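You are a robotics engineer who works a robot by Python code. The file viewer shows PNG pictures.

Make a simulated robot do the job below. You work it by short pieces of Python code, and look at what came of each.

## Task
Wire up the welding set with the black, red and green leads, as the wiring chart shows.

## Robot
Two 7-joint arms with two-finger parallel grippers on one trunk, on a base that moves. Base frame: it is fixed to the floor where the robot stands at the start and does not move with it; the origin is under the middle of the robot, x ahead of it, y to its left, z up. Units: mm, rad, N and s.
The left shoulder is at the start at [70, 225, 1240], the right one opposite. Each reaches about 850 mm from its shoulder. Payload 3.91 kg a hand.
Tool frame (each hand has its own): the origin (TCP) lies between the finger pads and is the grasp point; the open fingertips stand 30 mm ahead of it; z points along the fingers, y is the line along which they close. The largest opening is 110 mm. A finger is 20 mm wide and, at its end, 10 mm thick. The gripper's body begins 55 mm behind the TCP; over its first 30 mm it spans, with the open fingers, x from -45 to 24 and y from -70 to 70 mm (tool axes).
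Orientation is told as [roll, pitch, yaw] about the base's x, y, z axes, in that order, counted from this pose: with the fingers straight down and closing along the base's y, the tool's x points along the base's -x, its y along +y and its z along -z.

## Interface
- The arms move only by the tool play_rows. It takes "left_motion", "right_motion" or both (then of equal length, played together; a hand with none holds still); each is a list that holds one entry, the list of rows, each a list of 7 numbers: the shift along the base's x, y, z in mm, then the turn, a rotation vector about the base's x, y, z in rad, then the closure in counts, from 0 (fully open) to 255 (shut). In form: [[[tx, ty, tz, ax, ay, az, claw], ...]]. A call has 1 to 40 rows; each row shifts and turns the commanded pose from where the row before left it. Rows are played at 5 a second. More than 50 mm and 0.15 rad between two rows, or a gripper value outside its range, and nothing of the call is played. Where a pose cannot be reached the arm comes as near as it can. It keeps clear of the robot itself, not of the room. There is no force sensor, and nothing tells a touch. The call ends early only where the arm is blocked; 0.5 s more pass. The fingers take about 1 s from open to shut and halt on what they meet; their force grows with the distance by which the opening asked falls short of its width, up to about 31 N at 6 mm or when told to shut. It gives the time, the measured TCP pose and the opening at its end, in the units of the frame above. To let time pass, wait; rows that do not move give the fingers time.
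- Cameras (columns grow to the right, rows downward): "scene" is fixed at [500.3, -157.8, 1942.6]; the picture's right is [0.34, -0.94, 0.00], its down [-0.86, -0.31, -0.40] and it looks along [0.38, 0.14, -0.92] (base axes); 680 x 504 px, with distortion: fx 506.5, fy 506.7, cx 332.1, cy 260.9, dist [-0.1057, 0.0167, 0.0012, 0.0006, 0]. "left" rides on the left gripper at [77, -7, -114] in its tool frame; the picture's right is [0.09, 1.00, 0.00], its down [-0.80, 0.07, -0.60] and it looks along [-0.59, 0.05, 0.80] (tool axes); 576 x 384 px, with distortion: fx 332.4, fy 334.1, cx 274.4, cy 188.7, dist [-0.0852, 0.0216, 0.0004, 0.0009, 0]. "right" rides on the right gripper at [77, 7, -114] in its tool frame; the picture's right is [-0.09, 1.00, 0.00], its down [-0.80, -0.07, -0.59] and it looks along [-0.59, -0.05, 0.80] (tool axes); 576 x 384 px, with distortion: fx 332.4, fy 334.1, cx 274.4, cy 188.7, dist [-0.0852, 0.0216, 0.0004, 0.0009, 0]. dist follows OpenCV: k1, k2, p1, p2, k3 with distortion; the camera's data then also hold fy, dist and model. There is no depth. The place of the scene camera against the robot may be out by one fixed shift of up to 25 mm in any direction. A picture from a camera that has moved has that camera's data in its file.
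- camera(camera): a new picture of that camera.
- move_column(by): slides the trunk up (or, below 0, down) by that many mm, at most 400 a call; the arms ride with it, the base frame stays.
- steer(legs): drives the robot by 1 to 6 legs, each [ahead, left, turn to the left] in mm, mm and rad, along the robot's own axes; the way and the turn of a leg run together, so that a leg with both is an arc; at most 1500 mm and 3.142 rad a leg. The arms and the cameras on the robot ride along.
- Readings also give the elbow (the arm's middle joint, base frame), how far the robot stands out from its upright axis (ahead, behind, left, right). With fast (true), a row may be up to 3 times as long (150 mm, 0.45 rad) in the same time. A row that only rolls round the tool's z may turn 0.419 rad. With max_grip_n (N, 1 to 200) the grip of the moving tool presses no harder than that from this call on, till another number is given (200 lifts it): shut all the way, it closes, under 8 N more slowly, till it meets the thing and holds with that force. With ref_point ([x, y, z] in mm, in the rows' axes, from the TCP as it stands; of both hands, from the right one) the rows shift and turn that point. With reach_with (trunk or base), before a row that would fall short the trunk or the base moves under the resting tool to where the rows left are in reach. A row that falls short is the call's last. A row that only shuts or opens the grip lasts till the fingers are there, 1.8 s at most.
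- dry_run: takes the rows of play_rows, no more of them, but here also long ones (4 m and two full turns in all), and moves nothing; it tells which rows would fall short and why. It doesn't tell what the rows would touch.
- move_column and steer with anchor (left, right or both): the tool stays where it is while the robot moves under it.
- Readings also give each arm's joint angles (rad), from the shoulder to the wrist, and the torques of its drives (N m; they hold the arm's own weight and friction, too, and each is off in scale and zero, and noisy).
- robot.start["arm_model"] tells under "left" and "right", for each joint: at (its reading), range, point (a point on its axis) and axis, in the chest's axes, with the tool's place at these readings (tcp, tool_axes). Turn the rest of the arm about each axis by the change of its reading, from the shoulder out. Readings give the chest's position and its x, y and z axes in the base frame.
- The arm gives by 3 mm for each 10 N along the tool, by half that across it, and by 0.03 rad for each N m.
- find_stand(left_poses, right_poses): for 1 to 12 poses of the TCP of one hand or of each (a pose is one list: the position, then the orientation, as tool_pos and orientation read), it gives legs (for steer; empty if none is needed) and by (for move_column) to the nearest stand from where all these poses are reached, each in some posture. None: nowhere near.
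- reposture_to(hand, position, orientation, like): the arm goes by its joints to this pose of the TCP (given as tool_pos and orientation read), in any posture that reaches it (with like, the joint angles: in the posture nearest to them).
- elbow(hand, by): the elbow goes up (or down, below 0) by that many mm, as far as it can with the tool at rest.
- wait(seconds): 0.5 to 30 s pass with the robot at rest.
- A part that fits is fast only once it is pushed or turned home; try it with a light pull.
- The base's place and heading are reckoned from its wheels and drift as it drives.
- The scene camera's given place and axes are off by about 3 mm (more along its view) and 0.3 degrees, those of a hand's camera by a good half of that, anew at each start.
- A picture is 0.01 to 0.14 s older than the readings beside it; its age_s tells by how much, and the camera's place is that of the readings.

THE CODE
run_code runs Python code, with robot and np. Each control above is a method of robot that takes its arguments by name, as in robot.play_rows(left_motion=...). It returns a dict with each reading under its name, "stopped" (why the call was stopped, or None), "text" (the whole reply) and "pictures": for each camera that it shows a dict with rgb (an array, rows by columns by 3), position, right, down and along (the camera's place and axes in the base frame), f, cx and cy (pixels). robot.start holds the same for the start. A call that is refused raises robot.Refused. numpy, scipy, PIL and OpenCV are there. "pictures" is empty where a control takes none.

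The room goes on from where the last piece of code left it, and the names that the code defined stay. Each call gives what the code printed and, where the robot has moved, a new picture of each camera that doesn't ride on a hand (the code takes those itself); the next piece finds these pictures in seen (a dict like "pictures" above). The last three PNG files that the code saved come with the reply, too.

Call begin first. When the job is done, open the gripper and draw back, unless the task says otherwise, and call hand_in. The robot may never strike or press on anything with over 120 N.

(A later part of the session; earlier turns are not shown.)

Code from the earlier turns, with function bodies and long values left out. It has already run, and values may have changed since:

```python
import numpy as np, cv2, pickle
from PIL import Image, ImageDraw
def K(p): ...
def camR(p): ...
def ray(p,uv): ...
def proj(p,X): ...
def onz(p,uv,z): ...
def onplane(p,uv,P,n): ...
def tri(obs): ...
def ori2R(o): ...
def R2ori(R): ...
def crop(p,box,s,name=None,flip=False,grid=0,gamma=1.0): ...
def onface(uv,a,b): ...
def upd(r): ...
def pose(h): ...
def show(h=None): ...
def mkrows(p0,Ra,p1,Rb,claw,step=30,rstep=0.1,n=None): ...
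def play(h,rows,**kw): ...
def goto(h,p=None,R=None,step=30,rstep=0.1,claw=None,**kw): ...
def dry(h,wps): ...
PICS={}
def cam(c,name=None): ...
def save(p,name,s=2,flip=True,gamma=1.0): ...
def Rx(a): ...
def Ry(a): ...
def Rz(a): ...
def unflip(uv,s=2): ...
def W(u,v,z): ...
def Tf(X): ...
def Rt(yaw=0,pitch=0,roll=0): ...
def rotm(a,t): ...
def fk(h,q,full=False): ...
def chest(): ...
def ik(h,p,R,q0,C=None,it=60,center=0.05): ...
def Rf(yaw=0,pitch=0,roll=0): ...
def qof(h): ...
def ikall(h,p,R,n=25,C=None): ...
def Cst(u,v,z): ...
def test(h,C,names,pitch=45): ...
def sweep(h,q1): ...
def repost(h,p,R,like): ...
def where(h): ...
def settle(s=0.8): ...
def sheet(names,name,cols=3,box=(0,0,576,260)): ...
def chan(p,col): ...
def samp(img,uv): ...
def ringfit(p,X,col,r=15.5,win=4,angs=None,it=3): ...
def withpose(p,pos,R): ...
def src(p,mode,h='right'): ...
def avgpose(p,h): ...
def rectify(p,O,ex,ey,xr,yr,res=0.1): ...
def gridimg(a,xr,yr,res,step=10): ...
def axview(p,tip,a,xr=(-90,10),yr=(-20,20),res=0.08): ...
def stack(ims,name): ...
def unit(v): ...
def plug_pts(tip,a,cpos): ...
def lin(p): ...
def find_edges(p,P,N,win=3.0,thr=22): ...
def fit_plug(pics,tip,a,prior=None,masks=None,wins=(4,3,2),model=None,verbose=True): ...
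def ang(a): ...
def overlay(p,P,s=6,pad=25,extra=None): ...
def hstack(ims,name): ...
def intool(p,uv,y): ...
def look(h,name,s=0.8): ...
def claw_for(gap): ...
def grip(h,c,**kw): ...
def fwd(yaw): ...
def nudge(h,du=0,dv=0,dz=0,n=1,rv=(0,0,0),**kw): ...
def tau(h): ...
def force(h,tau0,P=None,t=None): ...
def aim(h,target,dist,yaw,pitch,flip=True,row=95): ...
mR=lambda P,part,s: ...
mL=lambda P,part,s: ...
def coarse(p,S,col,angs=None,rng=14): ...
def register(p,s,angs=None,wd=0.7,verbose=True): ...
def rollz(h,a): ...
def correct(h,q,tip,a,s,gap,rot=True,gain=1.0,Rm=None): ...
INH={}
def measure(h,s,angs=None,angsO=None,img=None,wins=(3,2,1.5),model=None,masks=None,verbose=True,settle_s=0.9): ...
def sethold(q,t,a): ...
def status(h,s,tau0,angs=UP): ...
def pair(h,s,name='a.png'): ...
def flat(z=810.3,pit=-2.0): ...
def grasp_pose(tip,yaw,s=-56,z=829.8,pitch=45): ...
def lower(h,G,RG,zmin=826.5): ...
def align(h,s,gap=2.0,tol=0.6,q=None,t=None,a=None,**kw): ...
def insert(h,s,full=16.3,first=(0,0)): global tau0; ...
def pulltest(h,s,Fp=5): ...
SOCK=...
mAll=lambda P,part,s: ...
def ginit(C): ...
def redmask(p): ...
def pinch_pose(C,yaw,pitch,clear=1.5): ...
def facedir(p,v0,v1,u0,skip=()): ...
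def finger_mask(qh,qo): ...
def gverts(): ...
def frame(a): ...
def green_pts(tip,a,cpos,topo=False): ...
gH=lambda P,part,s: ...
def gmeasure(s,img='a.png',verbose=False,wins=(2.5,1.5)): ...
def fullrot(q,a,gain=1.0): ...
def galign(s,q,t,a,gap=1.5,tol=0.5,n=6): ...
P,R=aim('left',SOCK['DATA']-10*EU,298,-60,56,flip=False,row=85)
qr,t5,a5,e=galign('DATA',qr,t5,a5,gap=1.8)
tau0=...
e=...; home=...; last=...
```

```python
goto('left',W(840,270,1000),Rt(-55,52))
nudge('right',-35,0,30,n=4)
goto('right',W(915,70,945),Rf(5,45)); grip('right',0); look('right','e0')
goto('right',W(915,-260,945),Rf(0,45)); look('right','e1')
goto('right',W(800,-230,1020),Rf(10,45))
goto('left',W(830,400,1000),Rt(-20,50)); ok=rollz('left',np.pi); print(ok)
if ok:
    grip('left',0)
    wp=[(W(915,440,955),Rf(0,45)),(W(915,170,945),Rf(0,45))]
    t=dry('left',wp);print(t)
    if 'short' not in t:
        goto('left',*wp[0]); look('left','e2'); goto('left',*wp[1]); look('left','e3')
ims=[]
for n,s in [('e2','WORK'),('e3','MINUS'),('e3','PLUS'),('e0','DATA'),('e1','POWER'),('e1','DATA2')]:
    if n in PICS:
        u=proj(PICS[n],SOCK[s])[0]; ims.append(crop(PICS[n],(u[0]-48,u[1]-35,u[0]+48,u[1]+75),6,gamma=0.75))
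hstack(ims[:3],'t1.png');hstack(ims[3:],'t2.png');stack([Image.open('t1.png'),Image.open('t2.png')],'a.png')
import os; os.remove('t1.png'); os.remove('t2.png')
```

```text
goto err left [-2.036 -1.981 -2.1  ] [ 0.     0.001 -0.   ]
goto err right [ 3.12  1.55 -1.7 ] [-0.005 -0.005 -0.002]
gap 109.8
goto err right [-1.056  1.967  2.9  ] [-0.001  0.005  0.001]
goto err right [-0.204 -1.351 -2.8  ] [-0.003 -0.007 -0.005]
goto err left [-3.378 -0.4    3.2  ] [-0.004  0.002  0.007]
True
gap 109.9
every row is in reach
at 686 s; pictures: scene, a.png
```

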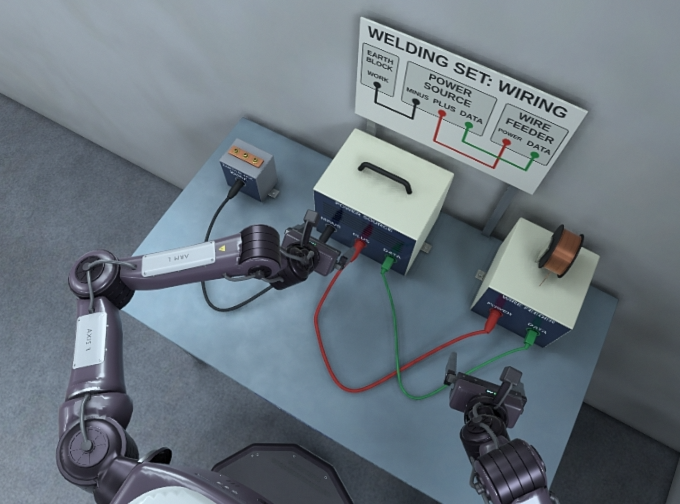

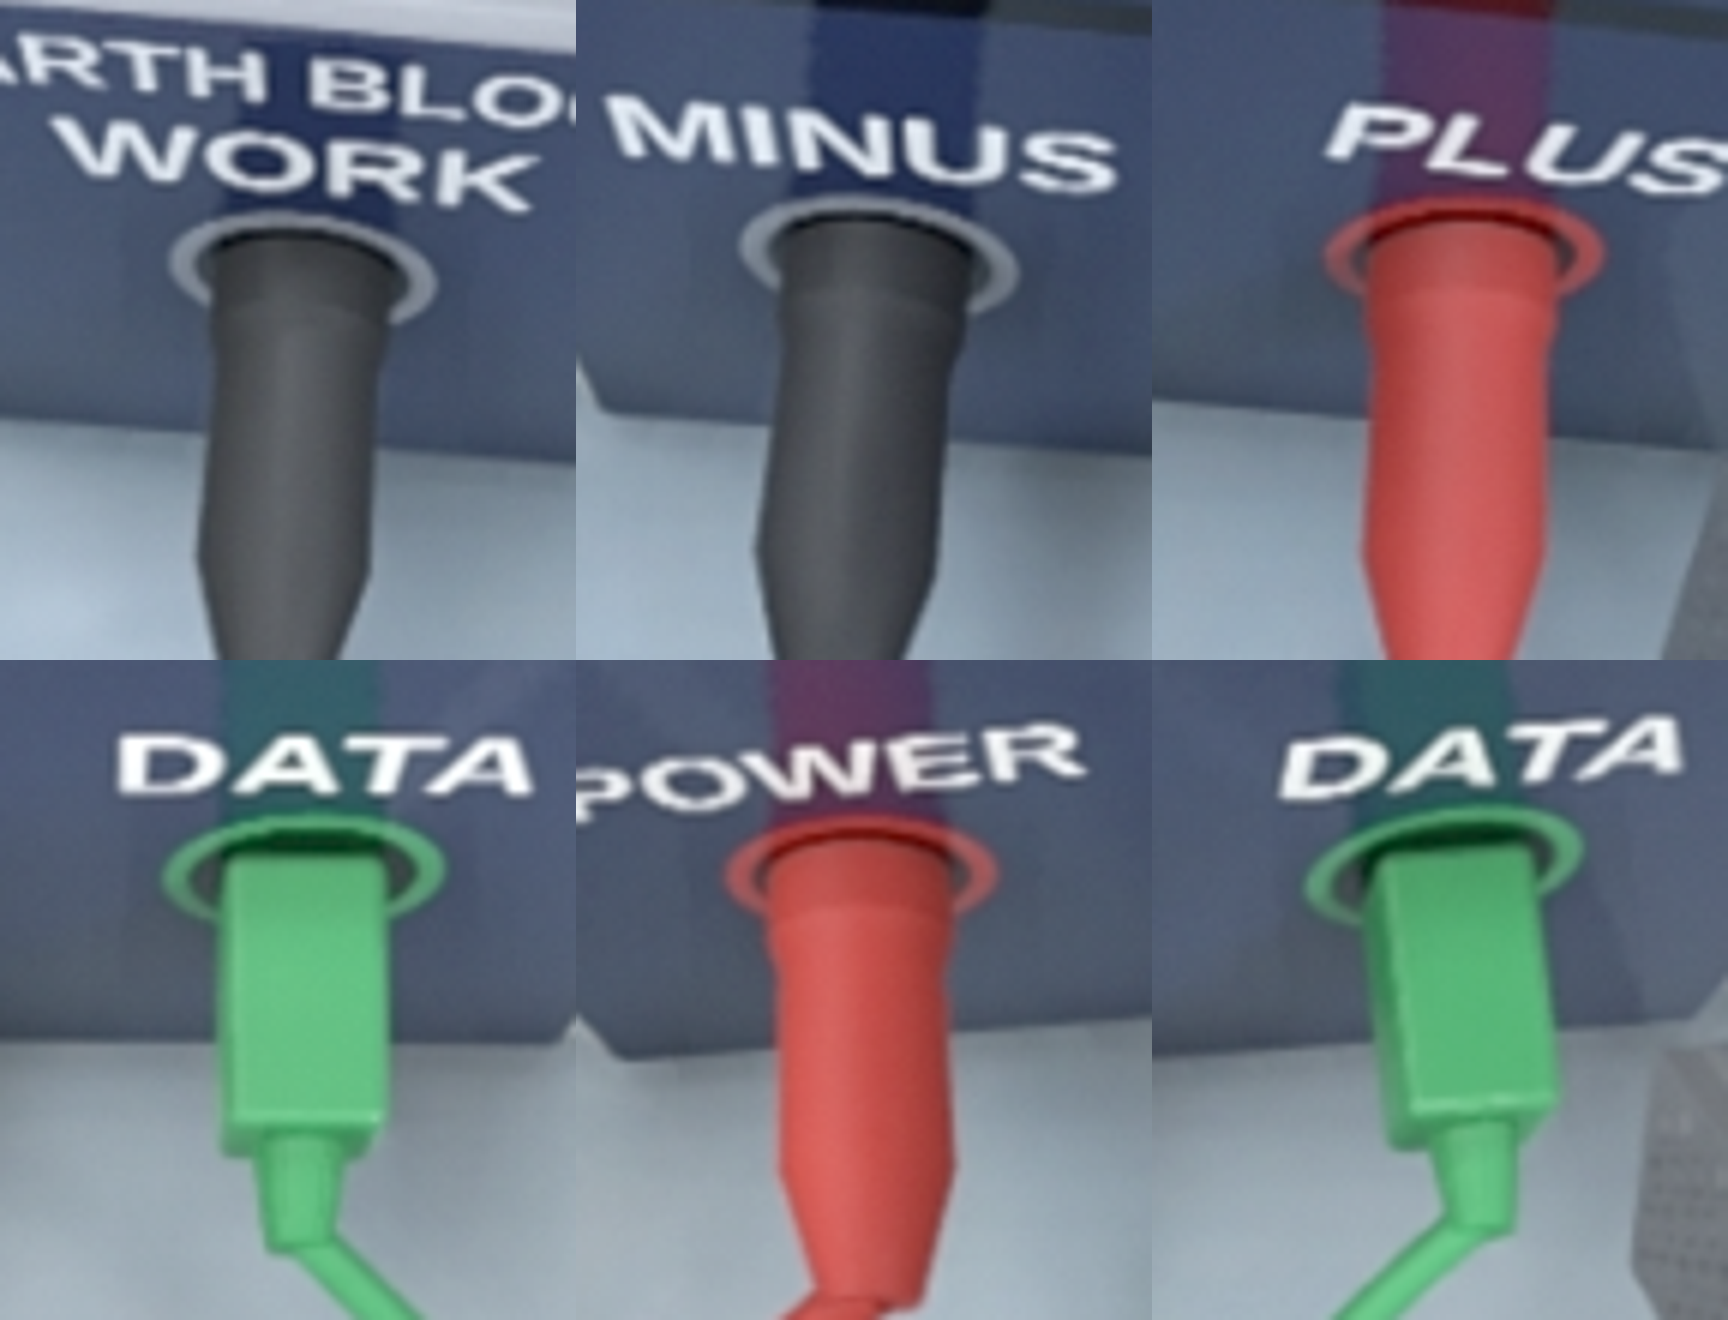

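```python
goto('left',W(820,290,1030),Rf(0,45))
upd(robot.move_column(by=80))
upd(robot.steer(legs=[[-260,60,0]])); settle(2); show()
s=cam('scene'); crop(s,(90,0,640,460),3,'a.png')
```

```text
left [605.5, 266.6, 1109.6] [0.007, 0.79, 2.996] gap 109.9 q [1.48, 1.302, -1.189, 2.168, -1.281, -0.442, -0.805] elbow [280.1, 541.3, 1236.0]
right [507.2, -248.4, 1095.8] [0.005, 0.79, -3.118] gap 109.8 q [1.557, 1.293, -1.323, 2.251, -1.166, -0.4, -0.888] elbow [127.1, -460.8, 1239.0]
t 693.6 base [40.7, 67.1, -0.154] chest [41.4, 65.9, 1234.4] out [559.0, 265.0, 581.0, 578.0]
at 694 s; pictures: scene, a.png
```

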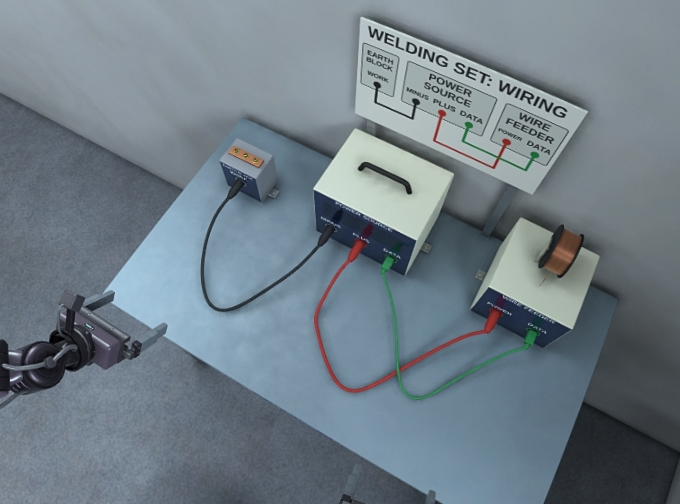

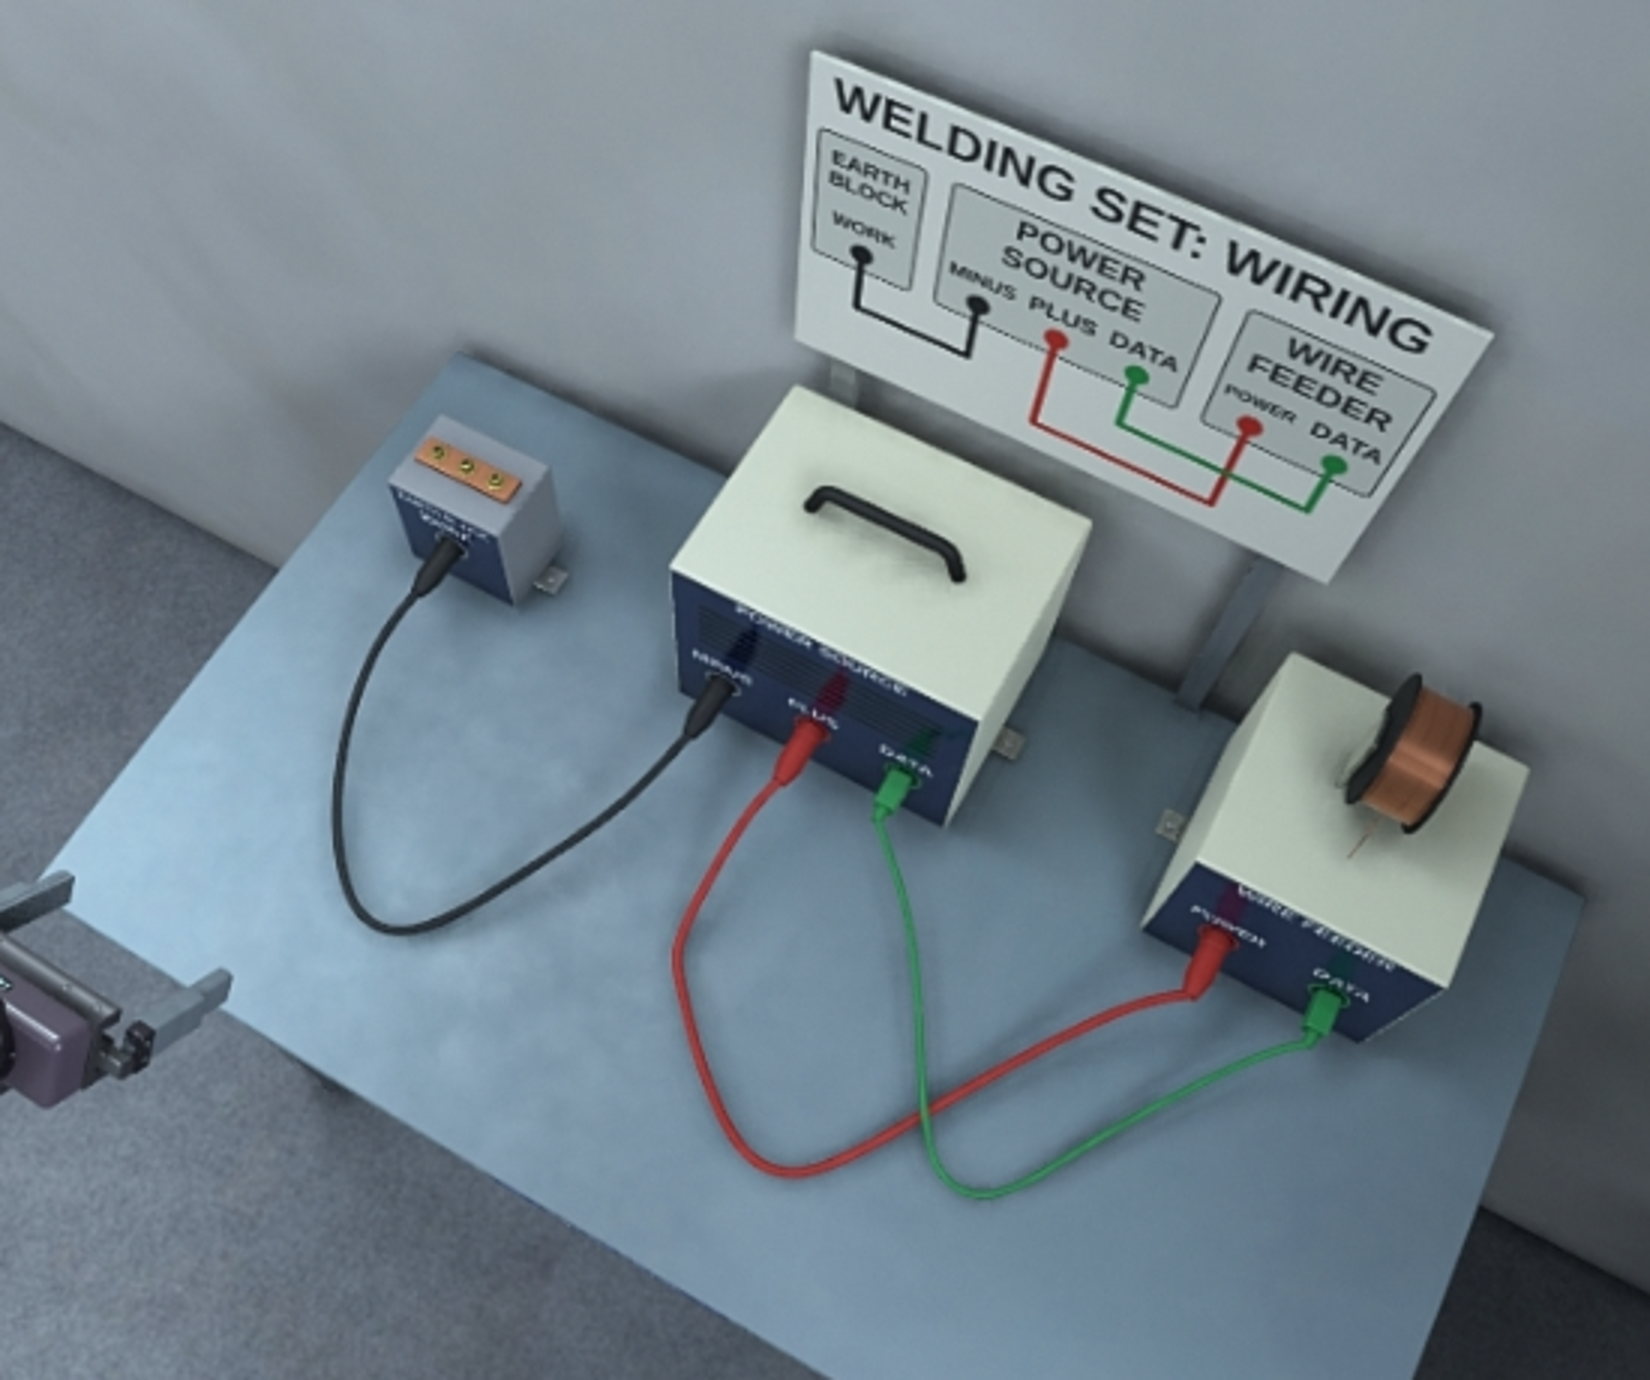

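Request:
hand_in()

```text
Handed in.
```

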